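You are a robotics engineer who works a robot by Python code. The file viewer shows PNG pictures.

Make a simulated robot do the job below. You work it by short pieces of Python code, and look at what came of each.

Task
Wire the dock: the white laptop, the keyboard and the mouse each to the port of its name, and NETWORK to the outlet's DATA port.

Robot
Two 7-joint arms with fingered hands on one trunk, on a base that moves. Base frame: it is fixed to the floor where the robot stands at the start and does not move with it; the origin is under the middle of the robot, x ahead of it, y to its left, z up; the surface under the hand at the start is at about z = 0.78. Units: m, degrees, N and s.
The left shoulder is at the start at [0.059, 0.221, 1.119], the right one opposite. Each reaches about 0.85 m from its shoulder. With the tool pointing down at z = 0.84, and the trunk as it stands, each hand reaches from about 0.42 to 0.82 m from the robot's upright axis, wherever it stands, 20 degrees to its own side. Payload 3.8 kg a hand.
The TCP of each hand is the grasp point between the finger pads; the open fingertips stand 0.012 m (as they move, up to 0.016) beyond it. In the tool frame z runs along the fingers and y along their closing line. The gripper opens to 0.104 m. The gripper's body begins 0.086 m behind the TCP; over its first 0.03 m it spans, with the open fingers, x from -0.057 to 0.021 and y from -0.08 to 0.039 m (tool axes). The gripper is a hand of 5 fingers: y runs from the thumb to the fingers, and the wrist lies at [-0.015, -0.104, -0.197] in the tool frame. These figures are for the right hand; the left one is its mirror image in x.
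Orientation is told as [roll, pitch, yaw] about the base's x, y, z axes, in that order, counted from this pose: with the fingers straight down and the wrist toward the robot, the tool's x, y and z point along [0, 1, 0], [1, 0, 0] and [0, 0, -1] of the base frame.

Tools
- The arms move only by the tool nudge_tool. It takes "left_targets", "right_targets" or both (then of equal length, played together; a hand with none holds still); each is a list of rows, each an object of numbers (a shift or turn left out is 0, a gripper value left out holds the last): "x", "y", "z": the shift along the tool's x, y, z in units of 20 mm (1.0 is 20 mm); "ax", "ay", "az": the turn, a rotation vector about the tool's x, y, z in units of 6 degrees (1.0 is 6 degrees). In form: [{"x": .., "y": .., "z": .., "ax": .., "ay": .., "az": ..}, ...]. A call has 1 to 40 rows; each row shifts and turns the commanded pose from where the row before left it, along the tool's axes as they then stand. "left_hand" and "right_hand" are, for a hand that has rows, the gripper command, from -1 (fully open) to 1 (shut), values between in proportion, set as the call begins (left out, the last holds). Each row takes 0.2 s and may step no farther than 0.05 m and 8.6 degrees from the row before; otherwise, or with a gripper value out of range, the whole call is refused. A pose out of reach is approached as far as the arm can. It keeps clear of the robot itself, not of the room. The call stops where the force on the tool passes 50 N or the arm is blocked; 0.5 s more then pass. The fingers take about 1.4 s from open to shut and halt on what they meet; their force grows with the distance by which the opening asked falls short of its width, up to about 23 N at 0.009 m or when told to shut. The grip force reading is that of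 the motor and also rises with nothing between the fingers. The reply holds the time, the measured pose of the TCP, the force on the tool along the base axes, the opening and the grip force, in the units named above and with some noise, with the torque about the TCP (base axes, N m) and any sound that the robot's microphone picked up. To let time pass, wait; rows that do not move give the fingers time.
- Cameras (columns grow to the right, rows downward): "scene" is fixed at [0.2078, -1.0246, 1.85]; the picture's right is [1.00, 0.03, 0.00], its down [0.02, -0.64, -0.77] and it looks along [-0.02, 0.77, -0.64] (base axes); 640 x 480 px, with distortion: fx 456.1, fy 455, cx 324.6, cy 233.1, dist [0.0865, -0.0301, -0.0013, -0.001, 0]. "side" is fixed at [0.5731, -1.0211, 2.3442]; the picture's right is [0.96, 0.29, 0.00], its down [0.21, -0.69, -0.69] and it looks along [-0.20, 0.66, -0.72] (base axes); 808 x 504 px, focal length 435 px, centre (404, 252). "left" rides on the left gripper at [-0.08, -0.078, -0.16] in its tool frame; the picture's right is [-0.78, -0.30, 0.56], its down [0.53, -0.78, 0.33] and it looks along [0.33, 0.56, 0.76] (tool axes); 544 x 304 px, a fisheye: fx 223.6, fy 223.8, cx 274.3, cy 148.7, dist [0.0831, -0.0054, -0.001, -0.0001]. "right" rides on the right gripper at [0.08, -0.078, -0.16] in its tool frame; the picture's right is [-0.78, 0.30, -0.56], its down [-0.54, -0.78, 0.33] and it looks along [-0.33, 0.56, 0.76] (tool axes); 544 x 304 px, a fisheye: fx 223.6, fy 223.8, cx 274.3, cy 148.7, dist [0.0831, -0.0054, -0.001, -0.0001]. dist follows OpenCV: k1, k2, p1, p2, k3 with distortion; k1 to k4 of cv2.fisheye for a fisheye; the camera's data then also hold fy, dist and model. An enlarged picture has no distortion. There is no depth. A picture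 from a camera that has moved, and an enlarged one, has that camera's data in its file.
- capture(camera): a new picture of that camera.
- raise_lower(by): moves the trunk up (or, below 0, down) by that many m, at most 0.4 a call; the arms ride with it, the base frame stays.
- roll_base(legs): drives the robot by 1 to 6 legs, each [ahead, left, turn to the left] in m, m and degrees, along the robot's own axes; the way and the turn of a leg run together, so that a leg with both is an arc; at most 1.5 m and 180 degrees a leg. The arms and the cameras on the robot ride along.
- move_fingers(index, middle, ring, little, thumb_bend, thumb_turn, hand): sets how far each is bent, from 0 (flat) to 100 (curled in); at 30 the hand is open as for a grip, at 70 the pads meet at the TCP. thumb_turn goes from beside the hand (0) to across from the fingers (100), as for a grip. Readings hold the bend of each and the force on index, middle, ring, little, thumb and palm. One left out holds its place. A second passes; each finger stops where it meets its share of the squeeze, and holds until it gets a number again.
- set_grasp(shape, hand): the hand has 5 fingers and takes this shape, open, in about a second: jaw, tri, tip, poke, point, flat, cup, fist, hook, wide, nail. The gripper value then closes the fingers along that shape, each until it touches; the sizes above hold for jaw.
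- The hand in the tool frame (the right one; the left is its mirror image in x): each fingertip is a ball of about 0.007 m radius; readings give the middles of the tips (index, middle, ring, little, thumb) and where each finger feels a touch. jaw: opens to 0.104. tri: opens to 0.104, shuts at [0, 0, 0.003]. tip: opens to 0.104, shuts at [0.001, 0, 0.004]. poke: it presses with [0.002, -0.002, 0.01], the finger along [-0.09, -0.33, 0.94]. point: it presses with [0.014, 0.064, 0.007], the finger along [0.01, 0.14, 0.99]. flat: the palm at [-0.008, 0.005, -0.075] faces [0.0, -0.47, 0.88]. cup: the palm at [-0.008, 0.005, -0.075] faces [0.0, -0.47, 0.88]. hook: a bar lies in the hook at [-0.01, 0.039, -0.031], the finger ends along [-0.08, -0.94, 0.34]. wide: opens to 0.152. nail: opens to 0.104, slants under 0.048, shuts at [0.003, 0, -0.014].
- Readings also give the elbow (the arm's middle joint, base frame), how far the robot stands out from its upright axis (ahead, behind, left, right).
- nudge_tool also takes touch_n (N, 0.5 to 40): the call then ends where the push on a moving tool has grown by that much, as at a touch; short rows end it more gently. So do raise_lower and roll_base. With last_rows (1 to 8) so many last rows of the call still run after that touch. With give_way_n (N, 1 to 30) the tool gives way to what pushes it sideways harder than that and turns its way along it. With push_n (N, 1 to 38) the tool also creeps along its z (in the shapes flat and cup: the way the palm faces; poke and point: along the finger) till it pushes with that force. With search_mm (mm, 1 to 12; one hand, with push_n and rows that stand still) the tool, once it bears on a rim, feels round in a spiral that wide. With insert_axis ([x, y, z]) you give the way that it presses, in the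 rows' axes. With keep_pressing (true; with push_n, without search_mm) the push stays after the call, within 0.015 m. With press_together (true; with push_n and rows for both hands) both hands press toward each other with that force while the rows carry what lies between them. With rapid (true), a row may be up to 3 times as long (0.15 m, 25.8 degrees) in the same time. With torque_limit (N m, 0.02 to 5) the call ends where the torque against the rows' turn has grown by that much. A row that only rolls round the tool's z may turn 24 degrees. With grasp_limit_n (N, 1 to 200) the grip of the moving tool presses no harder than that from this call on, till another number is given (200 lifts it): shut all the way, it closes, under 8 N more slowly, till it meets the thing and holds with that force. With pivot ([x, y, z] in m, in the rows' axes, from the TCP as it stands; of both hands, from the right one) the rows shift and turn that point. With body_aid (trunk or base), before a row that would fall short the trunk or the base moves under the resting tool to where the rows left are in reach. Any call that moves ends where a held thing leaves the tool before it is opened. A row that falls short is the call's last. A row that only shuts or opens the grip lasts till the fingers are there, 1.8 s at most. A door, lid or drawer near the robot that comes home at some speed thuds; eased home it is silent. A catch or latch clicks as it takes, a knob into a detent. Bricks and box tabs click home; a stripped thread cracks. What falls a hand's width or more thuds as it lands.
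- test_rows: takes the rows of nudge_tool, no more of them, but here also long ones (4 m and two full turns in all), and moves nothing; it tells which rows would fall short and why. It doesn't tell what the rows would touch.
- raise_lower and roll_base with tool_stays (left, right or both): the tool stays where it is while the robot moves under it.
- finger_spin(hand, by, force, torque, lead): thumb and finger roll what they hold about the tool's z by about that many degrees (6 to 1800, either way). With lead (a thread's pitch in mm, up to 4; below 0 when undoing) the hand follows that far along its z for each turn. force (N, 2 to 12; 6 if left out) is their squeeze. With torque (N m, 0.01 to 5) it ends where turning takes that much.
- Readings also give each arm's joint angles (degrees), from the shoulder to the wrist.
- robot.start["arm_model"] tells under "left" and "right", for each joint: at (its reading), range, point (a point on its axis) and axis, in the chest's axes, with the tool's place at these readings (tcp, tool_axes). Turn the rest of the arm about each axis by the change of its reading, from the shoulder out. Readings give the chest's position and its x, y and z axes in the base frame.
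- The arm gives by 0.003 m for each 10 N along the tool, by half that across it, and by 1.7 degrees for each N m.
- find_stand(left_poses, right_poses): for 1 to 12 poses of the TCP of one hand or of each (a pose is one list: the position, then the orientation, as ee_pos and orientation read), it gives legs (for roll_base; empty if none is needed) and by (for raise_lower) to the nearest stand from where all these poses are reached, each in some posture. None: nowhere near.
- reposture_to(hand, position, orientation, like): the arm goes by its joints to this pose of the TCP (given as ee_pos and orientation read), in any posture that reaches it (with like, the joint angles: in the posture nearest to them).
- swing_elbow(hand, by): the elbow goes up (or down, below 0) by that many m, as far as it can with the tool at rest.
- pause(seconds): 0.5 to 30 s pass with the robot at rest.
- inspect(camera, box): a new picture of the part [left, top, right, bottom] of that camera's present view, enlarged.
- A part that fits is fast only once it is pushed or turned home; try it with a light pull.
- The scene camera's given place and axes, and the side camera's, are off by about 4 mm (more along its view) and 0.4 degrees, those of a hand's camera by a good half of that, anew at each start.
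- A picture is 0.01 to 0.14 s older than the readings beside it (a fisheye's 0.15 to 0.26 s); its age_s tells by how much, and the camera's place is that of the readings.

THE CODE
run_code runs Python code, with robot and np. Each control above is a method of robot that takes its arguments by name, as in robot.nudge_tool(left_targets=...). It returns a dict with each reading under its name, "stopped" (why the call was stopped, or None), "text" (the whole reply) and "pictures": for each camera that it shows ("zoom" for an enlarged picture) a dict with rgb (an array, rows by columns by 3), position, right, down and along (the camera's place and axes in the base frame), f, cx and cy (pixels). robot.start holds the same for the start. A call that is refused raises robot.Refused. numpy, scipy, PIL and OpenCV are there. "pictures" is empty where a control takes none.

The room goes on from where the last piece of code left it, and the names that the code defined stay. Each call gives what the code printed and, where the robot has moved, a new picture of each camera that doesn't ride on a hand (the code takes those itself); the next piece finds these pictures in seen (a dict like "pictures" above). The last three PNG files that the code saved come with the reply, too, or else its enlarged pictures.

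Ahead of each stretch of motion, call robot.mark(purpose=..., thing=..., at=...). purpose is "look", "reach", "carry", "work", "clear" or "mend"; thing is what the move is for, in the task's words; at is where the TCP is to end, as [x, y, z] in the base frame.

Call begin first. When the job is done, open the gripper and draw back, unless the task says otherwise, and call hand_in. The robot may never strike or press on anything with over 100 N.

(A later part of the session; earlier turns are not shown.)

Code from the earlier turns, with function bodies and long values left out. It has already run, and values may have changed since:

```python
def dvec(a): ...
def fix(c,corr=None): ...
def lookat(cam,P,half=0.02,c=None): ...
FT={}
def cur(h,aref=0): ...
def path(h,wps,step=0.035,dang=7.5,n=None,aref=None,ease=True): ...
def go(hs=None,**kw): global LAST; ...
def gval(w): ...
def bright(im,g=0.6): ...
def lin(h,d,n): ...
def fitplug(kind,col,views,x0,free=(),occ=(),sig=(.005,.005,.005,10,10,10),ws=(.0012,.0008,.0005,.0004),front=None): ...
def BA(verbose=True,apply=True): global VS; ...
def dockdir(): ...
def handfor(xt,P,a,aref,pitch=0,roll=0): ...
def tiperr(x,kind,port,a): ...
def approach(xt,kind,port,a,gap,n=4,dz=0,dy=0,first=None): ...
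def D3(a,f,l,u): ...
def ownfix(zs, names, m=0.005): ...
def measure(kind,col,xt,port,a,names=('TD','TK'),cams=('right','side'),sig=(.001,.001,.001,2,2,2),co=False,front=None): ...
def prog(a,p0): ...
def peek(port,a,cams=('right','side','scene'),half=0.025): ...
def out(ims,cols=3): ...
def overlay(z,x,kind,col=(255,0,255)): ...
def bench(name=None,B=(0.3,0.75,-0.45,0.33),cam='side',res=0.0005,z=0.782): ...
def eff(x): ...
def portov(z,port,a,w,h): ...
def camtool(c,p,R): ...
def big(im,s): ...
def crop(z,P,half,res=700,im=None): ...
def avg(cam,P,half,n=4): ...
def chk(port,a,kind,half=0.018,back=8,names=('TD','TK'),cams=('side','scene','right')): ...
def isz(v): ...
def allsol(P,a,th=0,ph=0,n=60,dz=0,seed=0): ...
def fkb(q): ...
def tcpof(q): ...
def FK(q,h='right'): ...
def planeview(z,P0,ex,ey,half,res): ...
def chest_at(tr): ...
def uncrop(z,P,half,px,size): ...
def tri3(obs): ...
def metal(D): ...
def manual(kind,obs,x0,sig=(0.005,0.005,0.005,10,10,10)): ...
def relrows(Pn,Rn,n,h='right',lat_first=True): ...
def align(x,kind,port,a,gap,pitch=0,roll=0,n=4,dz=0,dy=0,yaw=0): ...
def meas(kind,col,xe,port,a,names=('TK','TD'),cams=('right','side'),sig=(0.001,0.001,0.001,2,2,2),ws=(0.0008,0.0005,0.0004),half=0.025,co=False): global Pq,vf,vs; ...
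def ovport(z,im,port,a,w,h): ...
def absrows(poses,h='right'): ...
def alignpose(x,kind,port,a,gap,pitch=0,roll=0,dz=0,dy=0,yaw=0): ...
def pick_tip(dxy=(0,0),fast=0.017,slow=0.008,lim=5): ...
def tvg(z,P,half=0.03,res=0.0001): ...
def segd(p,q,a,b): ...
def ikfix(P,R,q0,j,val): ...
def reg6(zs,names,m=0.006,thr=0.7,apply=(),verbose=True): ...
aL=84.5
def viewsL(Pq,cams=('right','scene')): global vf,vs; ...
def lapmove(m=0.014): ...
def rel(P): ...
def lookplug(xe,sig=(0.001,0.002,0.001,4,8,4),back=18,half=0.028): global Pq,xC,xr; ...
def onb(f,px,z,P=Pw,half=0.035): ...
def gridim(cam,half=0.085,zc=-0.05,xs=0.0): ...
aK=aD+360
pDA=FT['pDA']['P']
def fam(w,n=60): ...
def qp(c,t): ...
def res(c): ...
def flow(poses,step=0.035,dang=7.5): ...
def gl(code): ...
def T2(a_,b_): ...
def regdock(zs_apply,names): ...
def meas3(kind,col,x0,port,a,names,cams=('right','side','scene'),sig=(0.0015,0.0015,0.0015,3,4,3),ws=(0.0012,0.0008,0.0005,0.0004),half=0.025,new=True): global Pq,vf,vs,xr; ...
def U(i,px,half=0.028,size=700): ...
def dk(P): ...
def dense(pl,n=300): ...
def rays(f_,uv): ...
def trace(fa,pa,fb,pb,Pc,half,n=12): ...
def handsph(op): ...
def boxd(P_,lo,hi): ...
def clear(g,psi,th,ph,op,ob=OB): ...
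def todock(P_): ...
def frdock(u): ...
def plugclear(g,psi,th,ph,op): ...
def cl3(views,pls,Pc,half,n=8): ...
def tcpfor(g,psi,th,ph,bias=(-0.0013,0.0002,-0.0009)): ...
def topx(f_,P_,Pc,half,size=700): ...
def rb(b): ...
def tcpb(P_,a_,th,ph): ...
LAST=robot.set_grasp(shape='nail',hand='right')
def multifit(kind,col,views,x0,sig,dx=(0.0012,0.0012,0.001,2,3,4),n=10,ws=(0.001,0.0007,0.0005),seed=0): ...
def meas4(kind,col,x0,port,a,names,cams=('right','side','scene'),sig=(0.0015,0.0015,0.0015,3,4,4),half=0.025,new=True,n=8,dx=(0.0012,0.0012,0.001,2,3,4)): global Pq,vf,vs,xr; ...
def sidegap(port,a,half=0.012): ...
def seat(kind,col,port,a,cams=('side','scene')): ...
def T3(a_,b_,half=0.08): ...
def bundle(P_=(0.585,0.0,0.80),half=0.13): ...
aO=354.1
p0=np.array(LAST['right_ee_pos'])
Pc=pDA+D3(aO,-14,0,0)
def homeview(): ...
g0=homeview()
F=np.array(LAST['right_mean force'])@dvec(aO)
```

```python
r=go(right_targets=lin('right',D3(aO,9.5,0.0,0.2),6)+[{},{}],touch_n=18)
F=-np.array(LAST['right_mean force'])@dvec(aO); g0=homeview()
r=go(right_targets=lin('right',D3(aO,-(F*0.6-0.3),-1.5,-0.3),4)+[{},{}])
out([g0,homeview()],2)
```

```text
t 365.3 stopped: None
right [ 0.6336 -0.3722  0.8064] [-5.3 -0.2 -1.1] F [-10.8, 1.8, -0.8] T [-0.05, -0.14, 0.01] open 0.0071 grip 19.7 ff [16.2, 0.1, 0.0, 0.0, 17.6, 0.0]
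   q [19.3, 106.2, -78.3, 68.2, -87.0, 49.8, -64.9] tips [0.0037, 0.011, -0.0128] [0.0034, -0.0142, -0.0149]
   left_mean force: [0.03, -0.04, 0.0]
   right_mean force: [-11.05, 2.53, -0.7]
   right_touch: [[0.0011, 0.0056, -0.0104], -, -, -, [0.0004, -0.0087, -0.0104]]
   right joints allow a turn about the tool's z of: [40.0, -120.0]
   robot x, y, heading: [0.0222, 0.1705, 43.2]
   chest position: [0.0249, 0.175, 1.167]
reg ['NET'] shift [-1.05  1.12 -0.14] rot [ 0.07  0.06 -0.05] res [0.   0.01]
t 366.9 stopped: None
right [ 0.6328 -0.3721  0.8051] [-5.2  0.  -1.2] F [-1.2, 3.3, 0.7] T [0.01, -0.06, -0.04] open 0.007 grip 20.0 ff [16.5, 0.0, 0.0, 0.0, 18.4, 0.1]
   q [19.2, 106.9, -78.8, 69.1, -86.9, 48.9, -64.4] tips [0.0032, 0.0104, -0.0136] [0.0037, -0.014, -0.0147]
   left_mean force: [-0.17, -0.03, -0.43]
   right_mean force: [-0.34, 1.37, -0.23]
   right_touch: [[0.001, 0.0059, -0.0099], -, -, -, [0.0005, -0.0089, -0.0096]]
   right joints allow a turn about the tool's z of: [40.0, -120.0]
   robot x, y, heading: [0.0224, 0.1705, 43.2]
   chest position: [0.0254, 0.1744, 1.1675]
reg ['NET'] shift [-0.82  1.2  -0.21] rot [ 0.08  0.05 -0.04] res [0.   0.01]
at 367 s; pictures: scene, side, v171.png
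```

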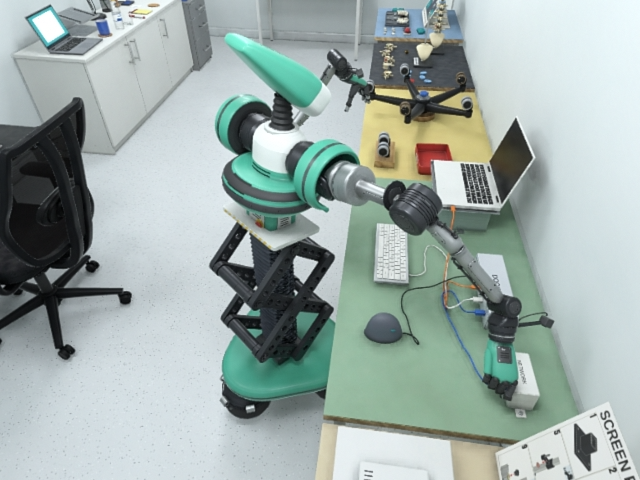

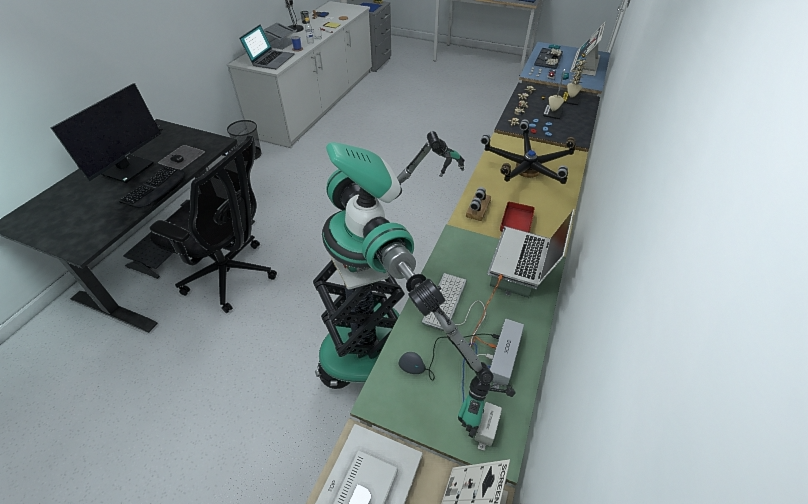

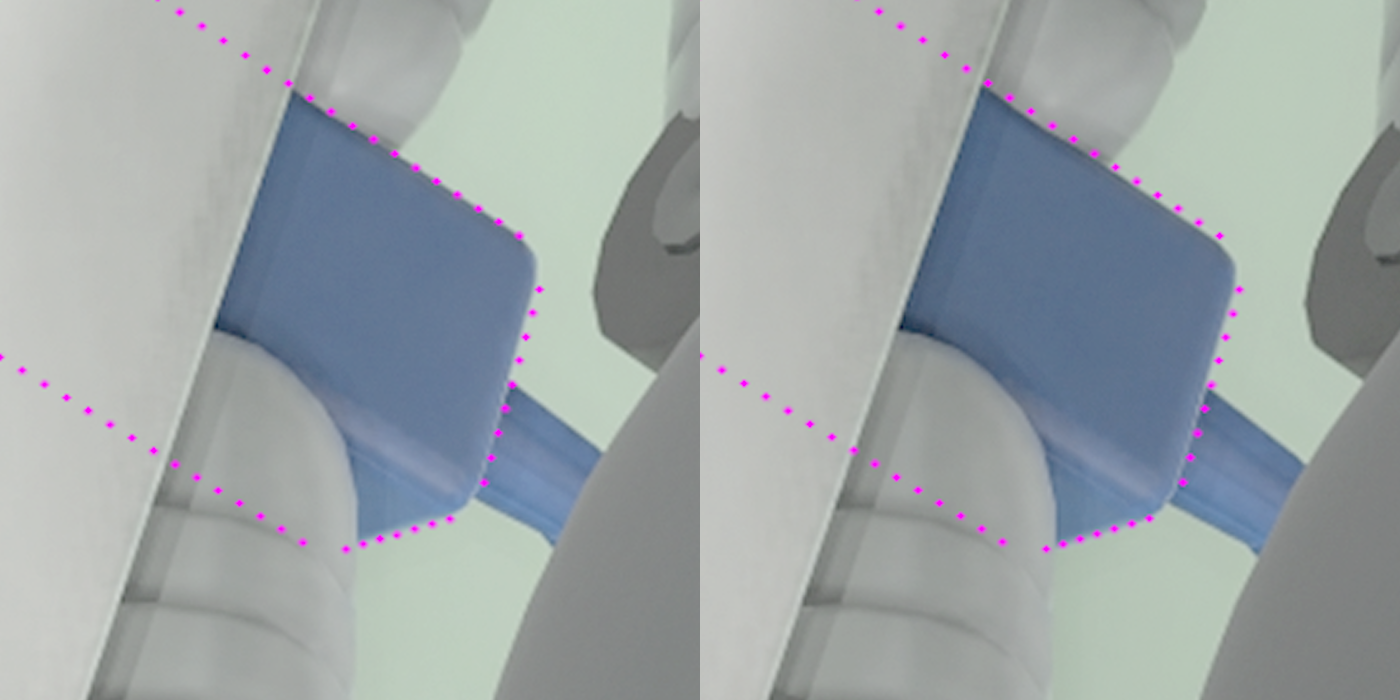

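```python
robot.mark(purpose="clear",thing="blue network lead's plug in the outlet's DATA port",at=[0.45,-0.36,0.97])
r=go(right_targets=lin('right',D3(aO,-0.6,0.5,0),1)+[{},{}],right_hand=gval(0.024))
ff=LAST['right_finger forces']
if max(ff)<1.0:
    c1=cur('right',360)
    r=go(right_targets=path('right',[list(np.r_[c1[:3]+D3(aO,-4,0,16),c1[3:]]),[0.612,-0.37,0.855,354,0,0]],step=0.02,aref=360,ease=False))
    rows=path('right',[[0.56,-0.368,0.915,350,0,0],[0.45,-0.36,0.965,340,0,0]],aref=360)
    tt_=robot.test_rows(right_targets=rows)['text']; print(tt_)
    if 'every row' in tt_: r=go(right_targets=rows+[{}],right_hand=-1)
```

```text
t 368.6 stopped: None
right [ 0.6331 -0.3726  0.8056] [-5.3 -0.1 -1.2] F [-0.5, 0.9, -0.5] T [0.01, 0.0, -0.01] open 0.0241 grip 0.0 ff [0.0, 0.1, 0.1, 0.0, 0.0, 0.0]
   q [19.1, 107.0, -78.9, 69.4, -86.9, 48.9, -64.3] tips [0.0018, 0.0188, -0.014] [0.0013, -0.0201, -0.0147]
   left_mean force: [0.56, -0.12, -0.02]
   right_mean force: [0.21, 0.08, 0.27]
   right joints allow a turn about the tool's z of: [40.0, -120.0]
   robot x, y, heading: [0.0223, 0.1705, 43.2]
   chest position: [0.0264, 0.1739, 1.1669]
t 369.8 stopped: None
right [ 0.6105 -0.3698  0.8562] [-5.6  0.   0. ] F [0.1, 0.5, -0.6] T [-0.02, 0.01, -0.01] open 0.024 grip 0.1 ff [0.1, 0.0, 0.0, 0.1, 0.1, 0.0]
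   q [20.3, 117.8, -80.8, 79.7, -83.4, 48.2, -65.3] tips [0.0018, 0.0188, -0.014] [0.0013, -0.0201, -0.0147]
   right joints allow a turn about the tool's z of: [60.0, -140.0]
   robot x, y, heading: [0.0223, 0.1705, 43.2]
   chest position: [0.0264, 0.174, 1.1668]
right hand would fall short: row 7, 8 (row 7: joint 2 at its end (1 is at the shoulder); short by 0.013 m and 1.0 degrees; another posture of the arm reaches the last pose; with body_aid the robot looks for a place from which the rows are in reach)
right fingertips at the last pose, as now bent (base frame): [[0.446, -0.379, 0.978], [0.444, -0.354, 1.011], [0.429, -0.345, 1.019], [0.419, -0.34, 1.026], [0.459, -0.342, 0.979]]
at 370 s; pictures: scene, side
```

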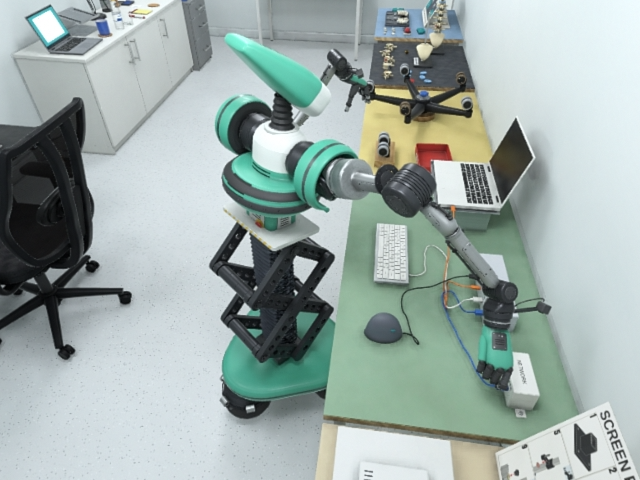

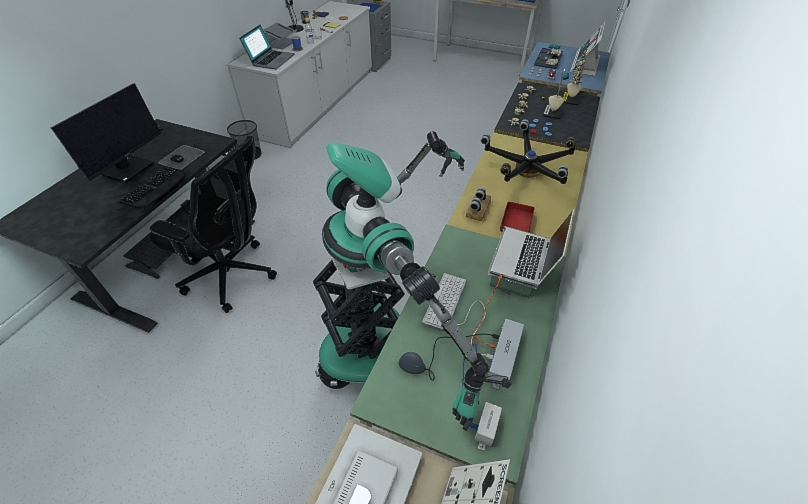

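```python
robot.mark(purpose="clear",thing="blue network lead's plug in the outlet's DATA port",at=[0.45,-0.38,0.935])
rows=path('right',[[0.555,-0.372,0.90,346,0,-4],[0.45,-0.38,0.935,330,0,-12]],aref=360)
tt_=robot.test_rows(right_targets=rows)['text']; print(tt_)
if 'every row' in tt_: r=go(right_targets=rows+[{},{}],right_hand=-1)
```

```text
every row is in reach
right fingertips at the last pose, as now bent (base frame): [[0.444, -0.394, 0.952], [0.45, -0.364, 0.979], [0.438, -0.352, 0.986], [0.429, -0.343, 0.993], [0.464, -0.361, 0.944]]
t 371.6 stopped: None
right [ 0.4511 -0.381   0.9346] [-30.1   0.3 -11.9] F [0.3, -0.3, -0.6] T [0.02, 0.03, 0.01] open 0.0917 grip 0.2 ff [0.0, 0.0, 0.0, 0.0, 0.0, 0.0]
   q [15.4, 138.7, -87.8, 105.9, -81.8, 56.8, -41.9] tips [0.0002, 0.0583, 0.0021] [-0.0001, -0.0611, 0.0021]
   left_mean force: [-0.09, 0.08, 0.2]
   right_mean force: [-0.69, -0.02, 0.41]
   right joints allow a turn about the tool's z of: [360.0, -50.0]
   robot x, y, heading: [0.0223, 0.1704, 43.2]
   chest position: [0.0264, 0.1739, 1.1668]
at 372 s; pictures: scene, side
```

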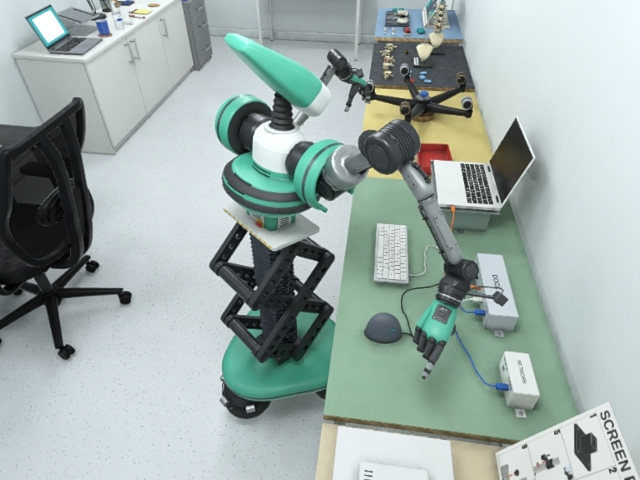

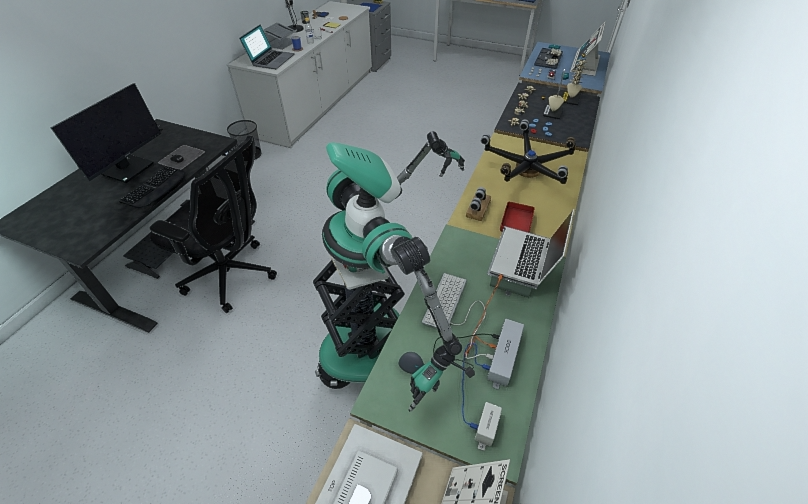

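```python
ims=[]
for kind,col,port,a_ in (('A','black','pMO',aK),('C','orange','pLA',aK),('A','white','pKB',aK),('N','blue','pNW',aK),('N','blue','pDA',aO),('C','orange','pLP',aL)):
    xh_=np.r_[FT[port]['P'],a_,0,0]; Pq_=xh_[:3]+D3(a_,-13,0,0); cams_=('side','scene') if port in('pDA','pLP','pNW') else ('side',)
    v_=[avg(c_,Pq_,0.028,4) for c_ in cams_]
    print(port,col); x_,_,im_=fitplug(kind,col,v_,xh_,sig=(0.001,0.0004,0.0003,5,4,3) if port!='pLP' else (0.0006,0.001,0.0003,5,5,3),ws=(0.0015,0.001,0.0006,0.0004))
    d_=x_[:3]-FT[port]['P']; print('   body front (along,left,up)',np.round([d_@dvec(a_)*1000,d_@dvec(a_+90)*1000,d_[2]*1000],2),'yaw %.1f pitch %.1f roll %.1f'%((x_[3]-a_+180)%360-180,x_[4],x_[5]))
    ims.append(bright(crop(fix(v_[0]),Pq_,0.024)))
out(ims,3)
```

```text
pMO black
plug [0.6692 0.0148 0.818 ] yaw,pitch,roll [354.8  -0.4  -0.3] sd [0.17 0.22 0.27] [1.7 2.6 1.7] n [47] med 0.1 {}
   body front (along,left,up) [-0.44  0.11  0.06] yaw 0.6 pitch -0.4 roll -0.3
pLA orange
plug [ 0.6645 -0.0346  0.818 ] yaw,pitch,roll [351.5   1.   -2.9] sd [0.27 0.22 0.27] [2.2 3.3 2.1] n [40] med 0.29 {}
   body front (along,left,up) [-0.07  0.24  0.08] yaw -2.6 pitch 1.0 roll -2.9
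pKB white
plug [ 0.6594 -0.0842  0.818 ] yaw,pitch,roll [353.8  -0.    1.1] sd [0.17 0.2  0.28] [1.7 2.8 2. ] n [48] med 0.1 {}
   body front (along,left,up) [-0.14  0.06  0.03] yaw -0.4 pitch -0.0 roll 1.1
pNW blue
plug [ 0.6539 -0.1334  0.8177] yaw,pitch,roll [355.7   3.   -4.2] sd [0.11 0.18 0.2 ] [0.7 0.8 1.4] n [49, 74] med 0.33 {}
   body front (along,left,up) [-0.56  0.3  -0.26] yaw 1.6 pitch 3.0 roll -4.2
pDA blue
plug [ 0.6503 -0.3716  0.8183] yaw,pitch,roll [353.4   0.1   1.5] sd [0.12 0.16 0.24] [0.8 1.4 1.3] n [49, 56] med 0.1 {}
   body front (along,left,up) [ 0.34  0.05 -0.01] yaw -0.7 pitch 0.1 roll 1.5
pLP orange
plug [0.6277 0.2796 0.8976] yaw,pitch,roll [83.9 -2.9 -0.9] sd [0.1  0.24 0.19] [0.3 0.6 1.6] n [55, 57] med 0.15 {}
   body front (along,left,up) [-0.2   0.16 -0.26] yaw -0.6 pitch -2.9 roll -0.9
at 401 s; pictures: v172.png
```

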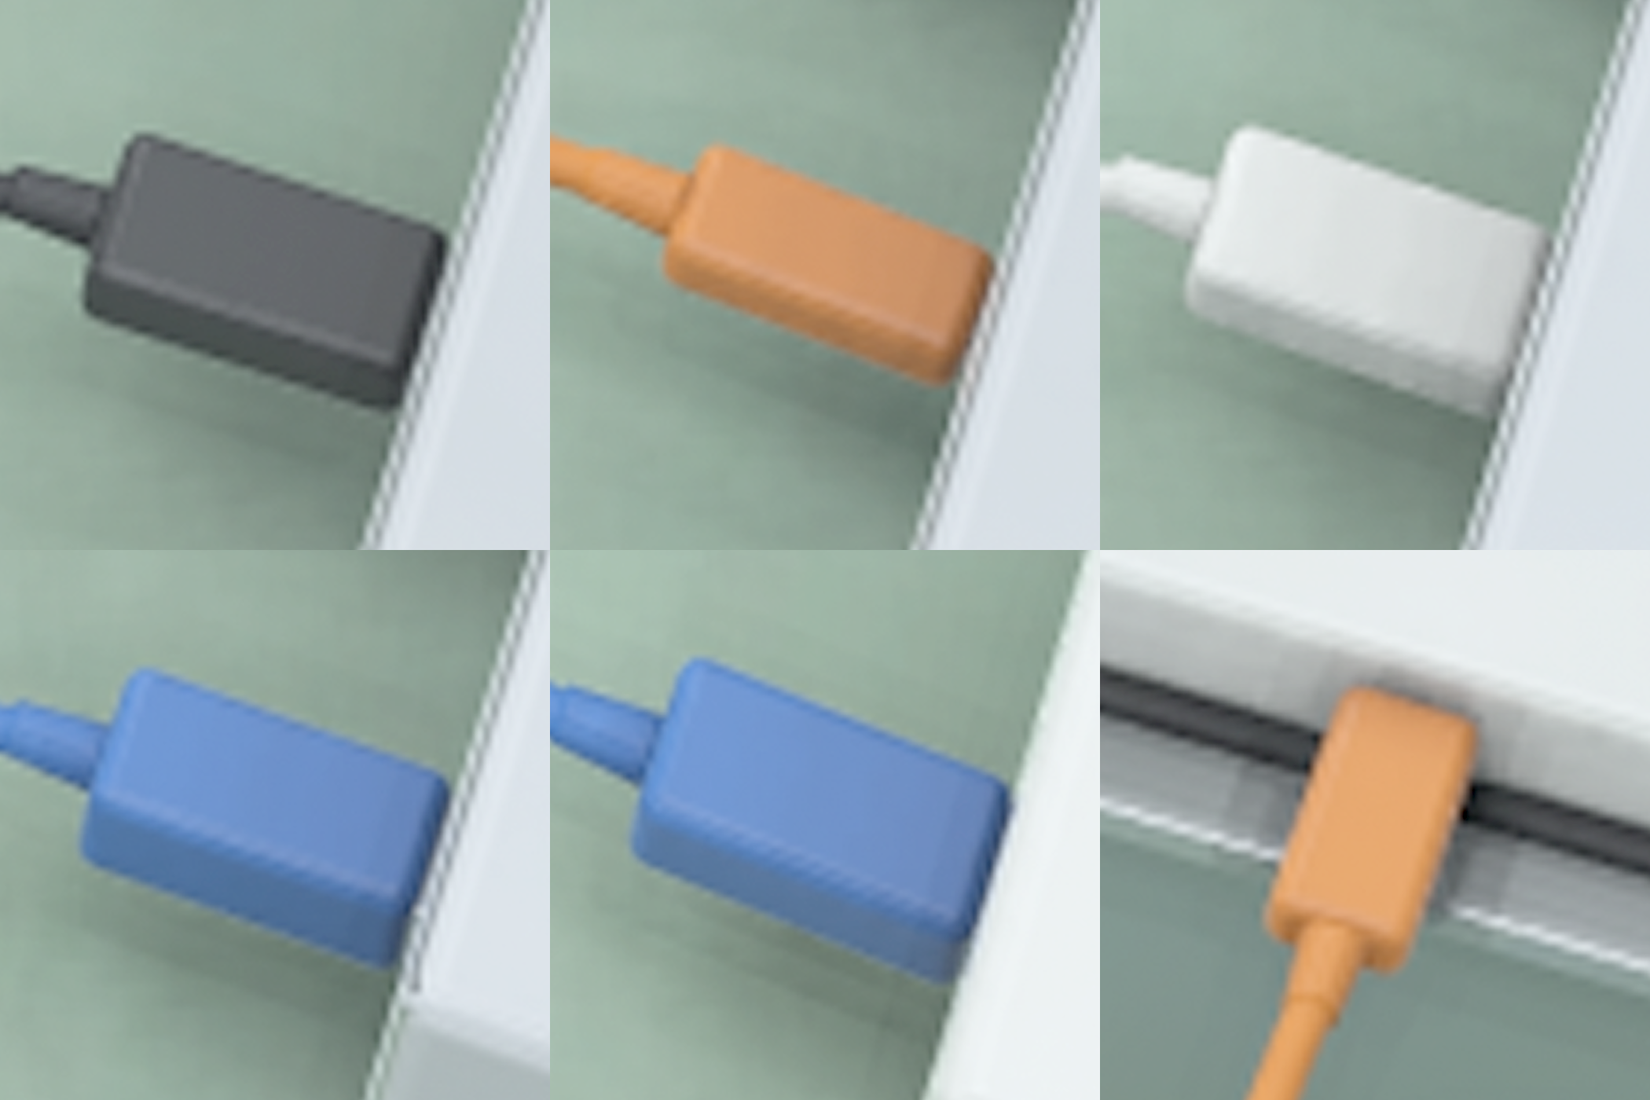

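Request:
hand_in()

```text
Handed in.
```

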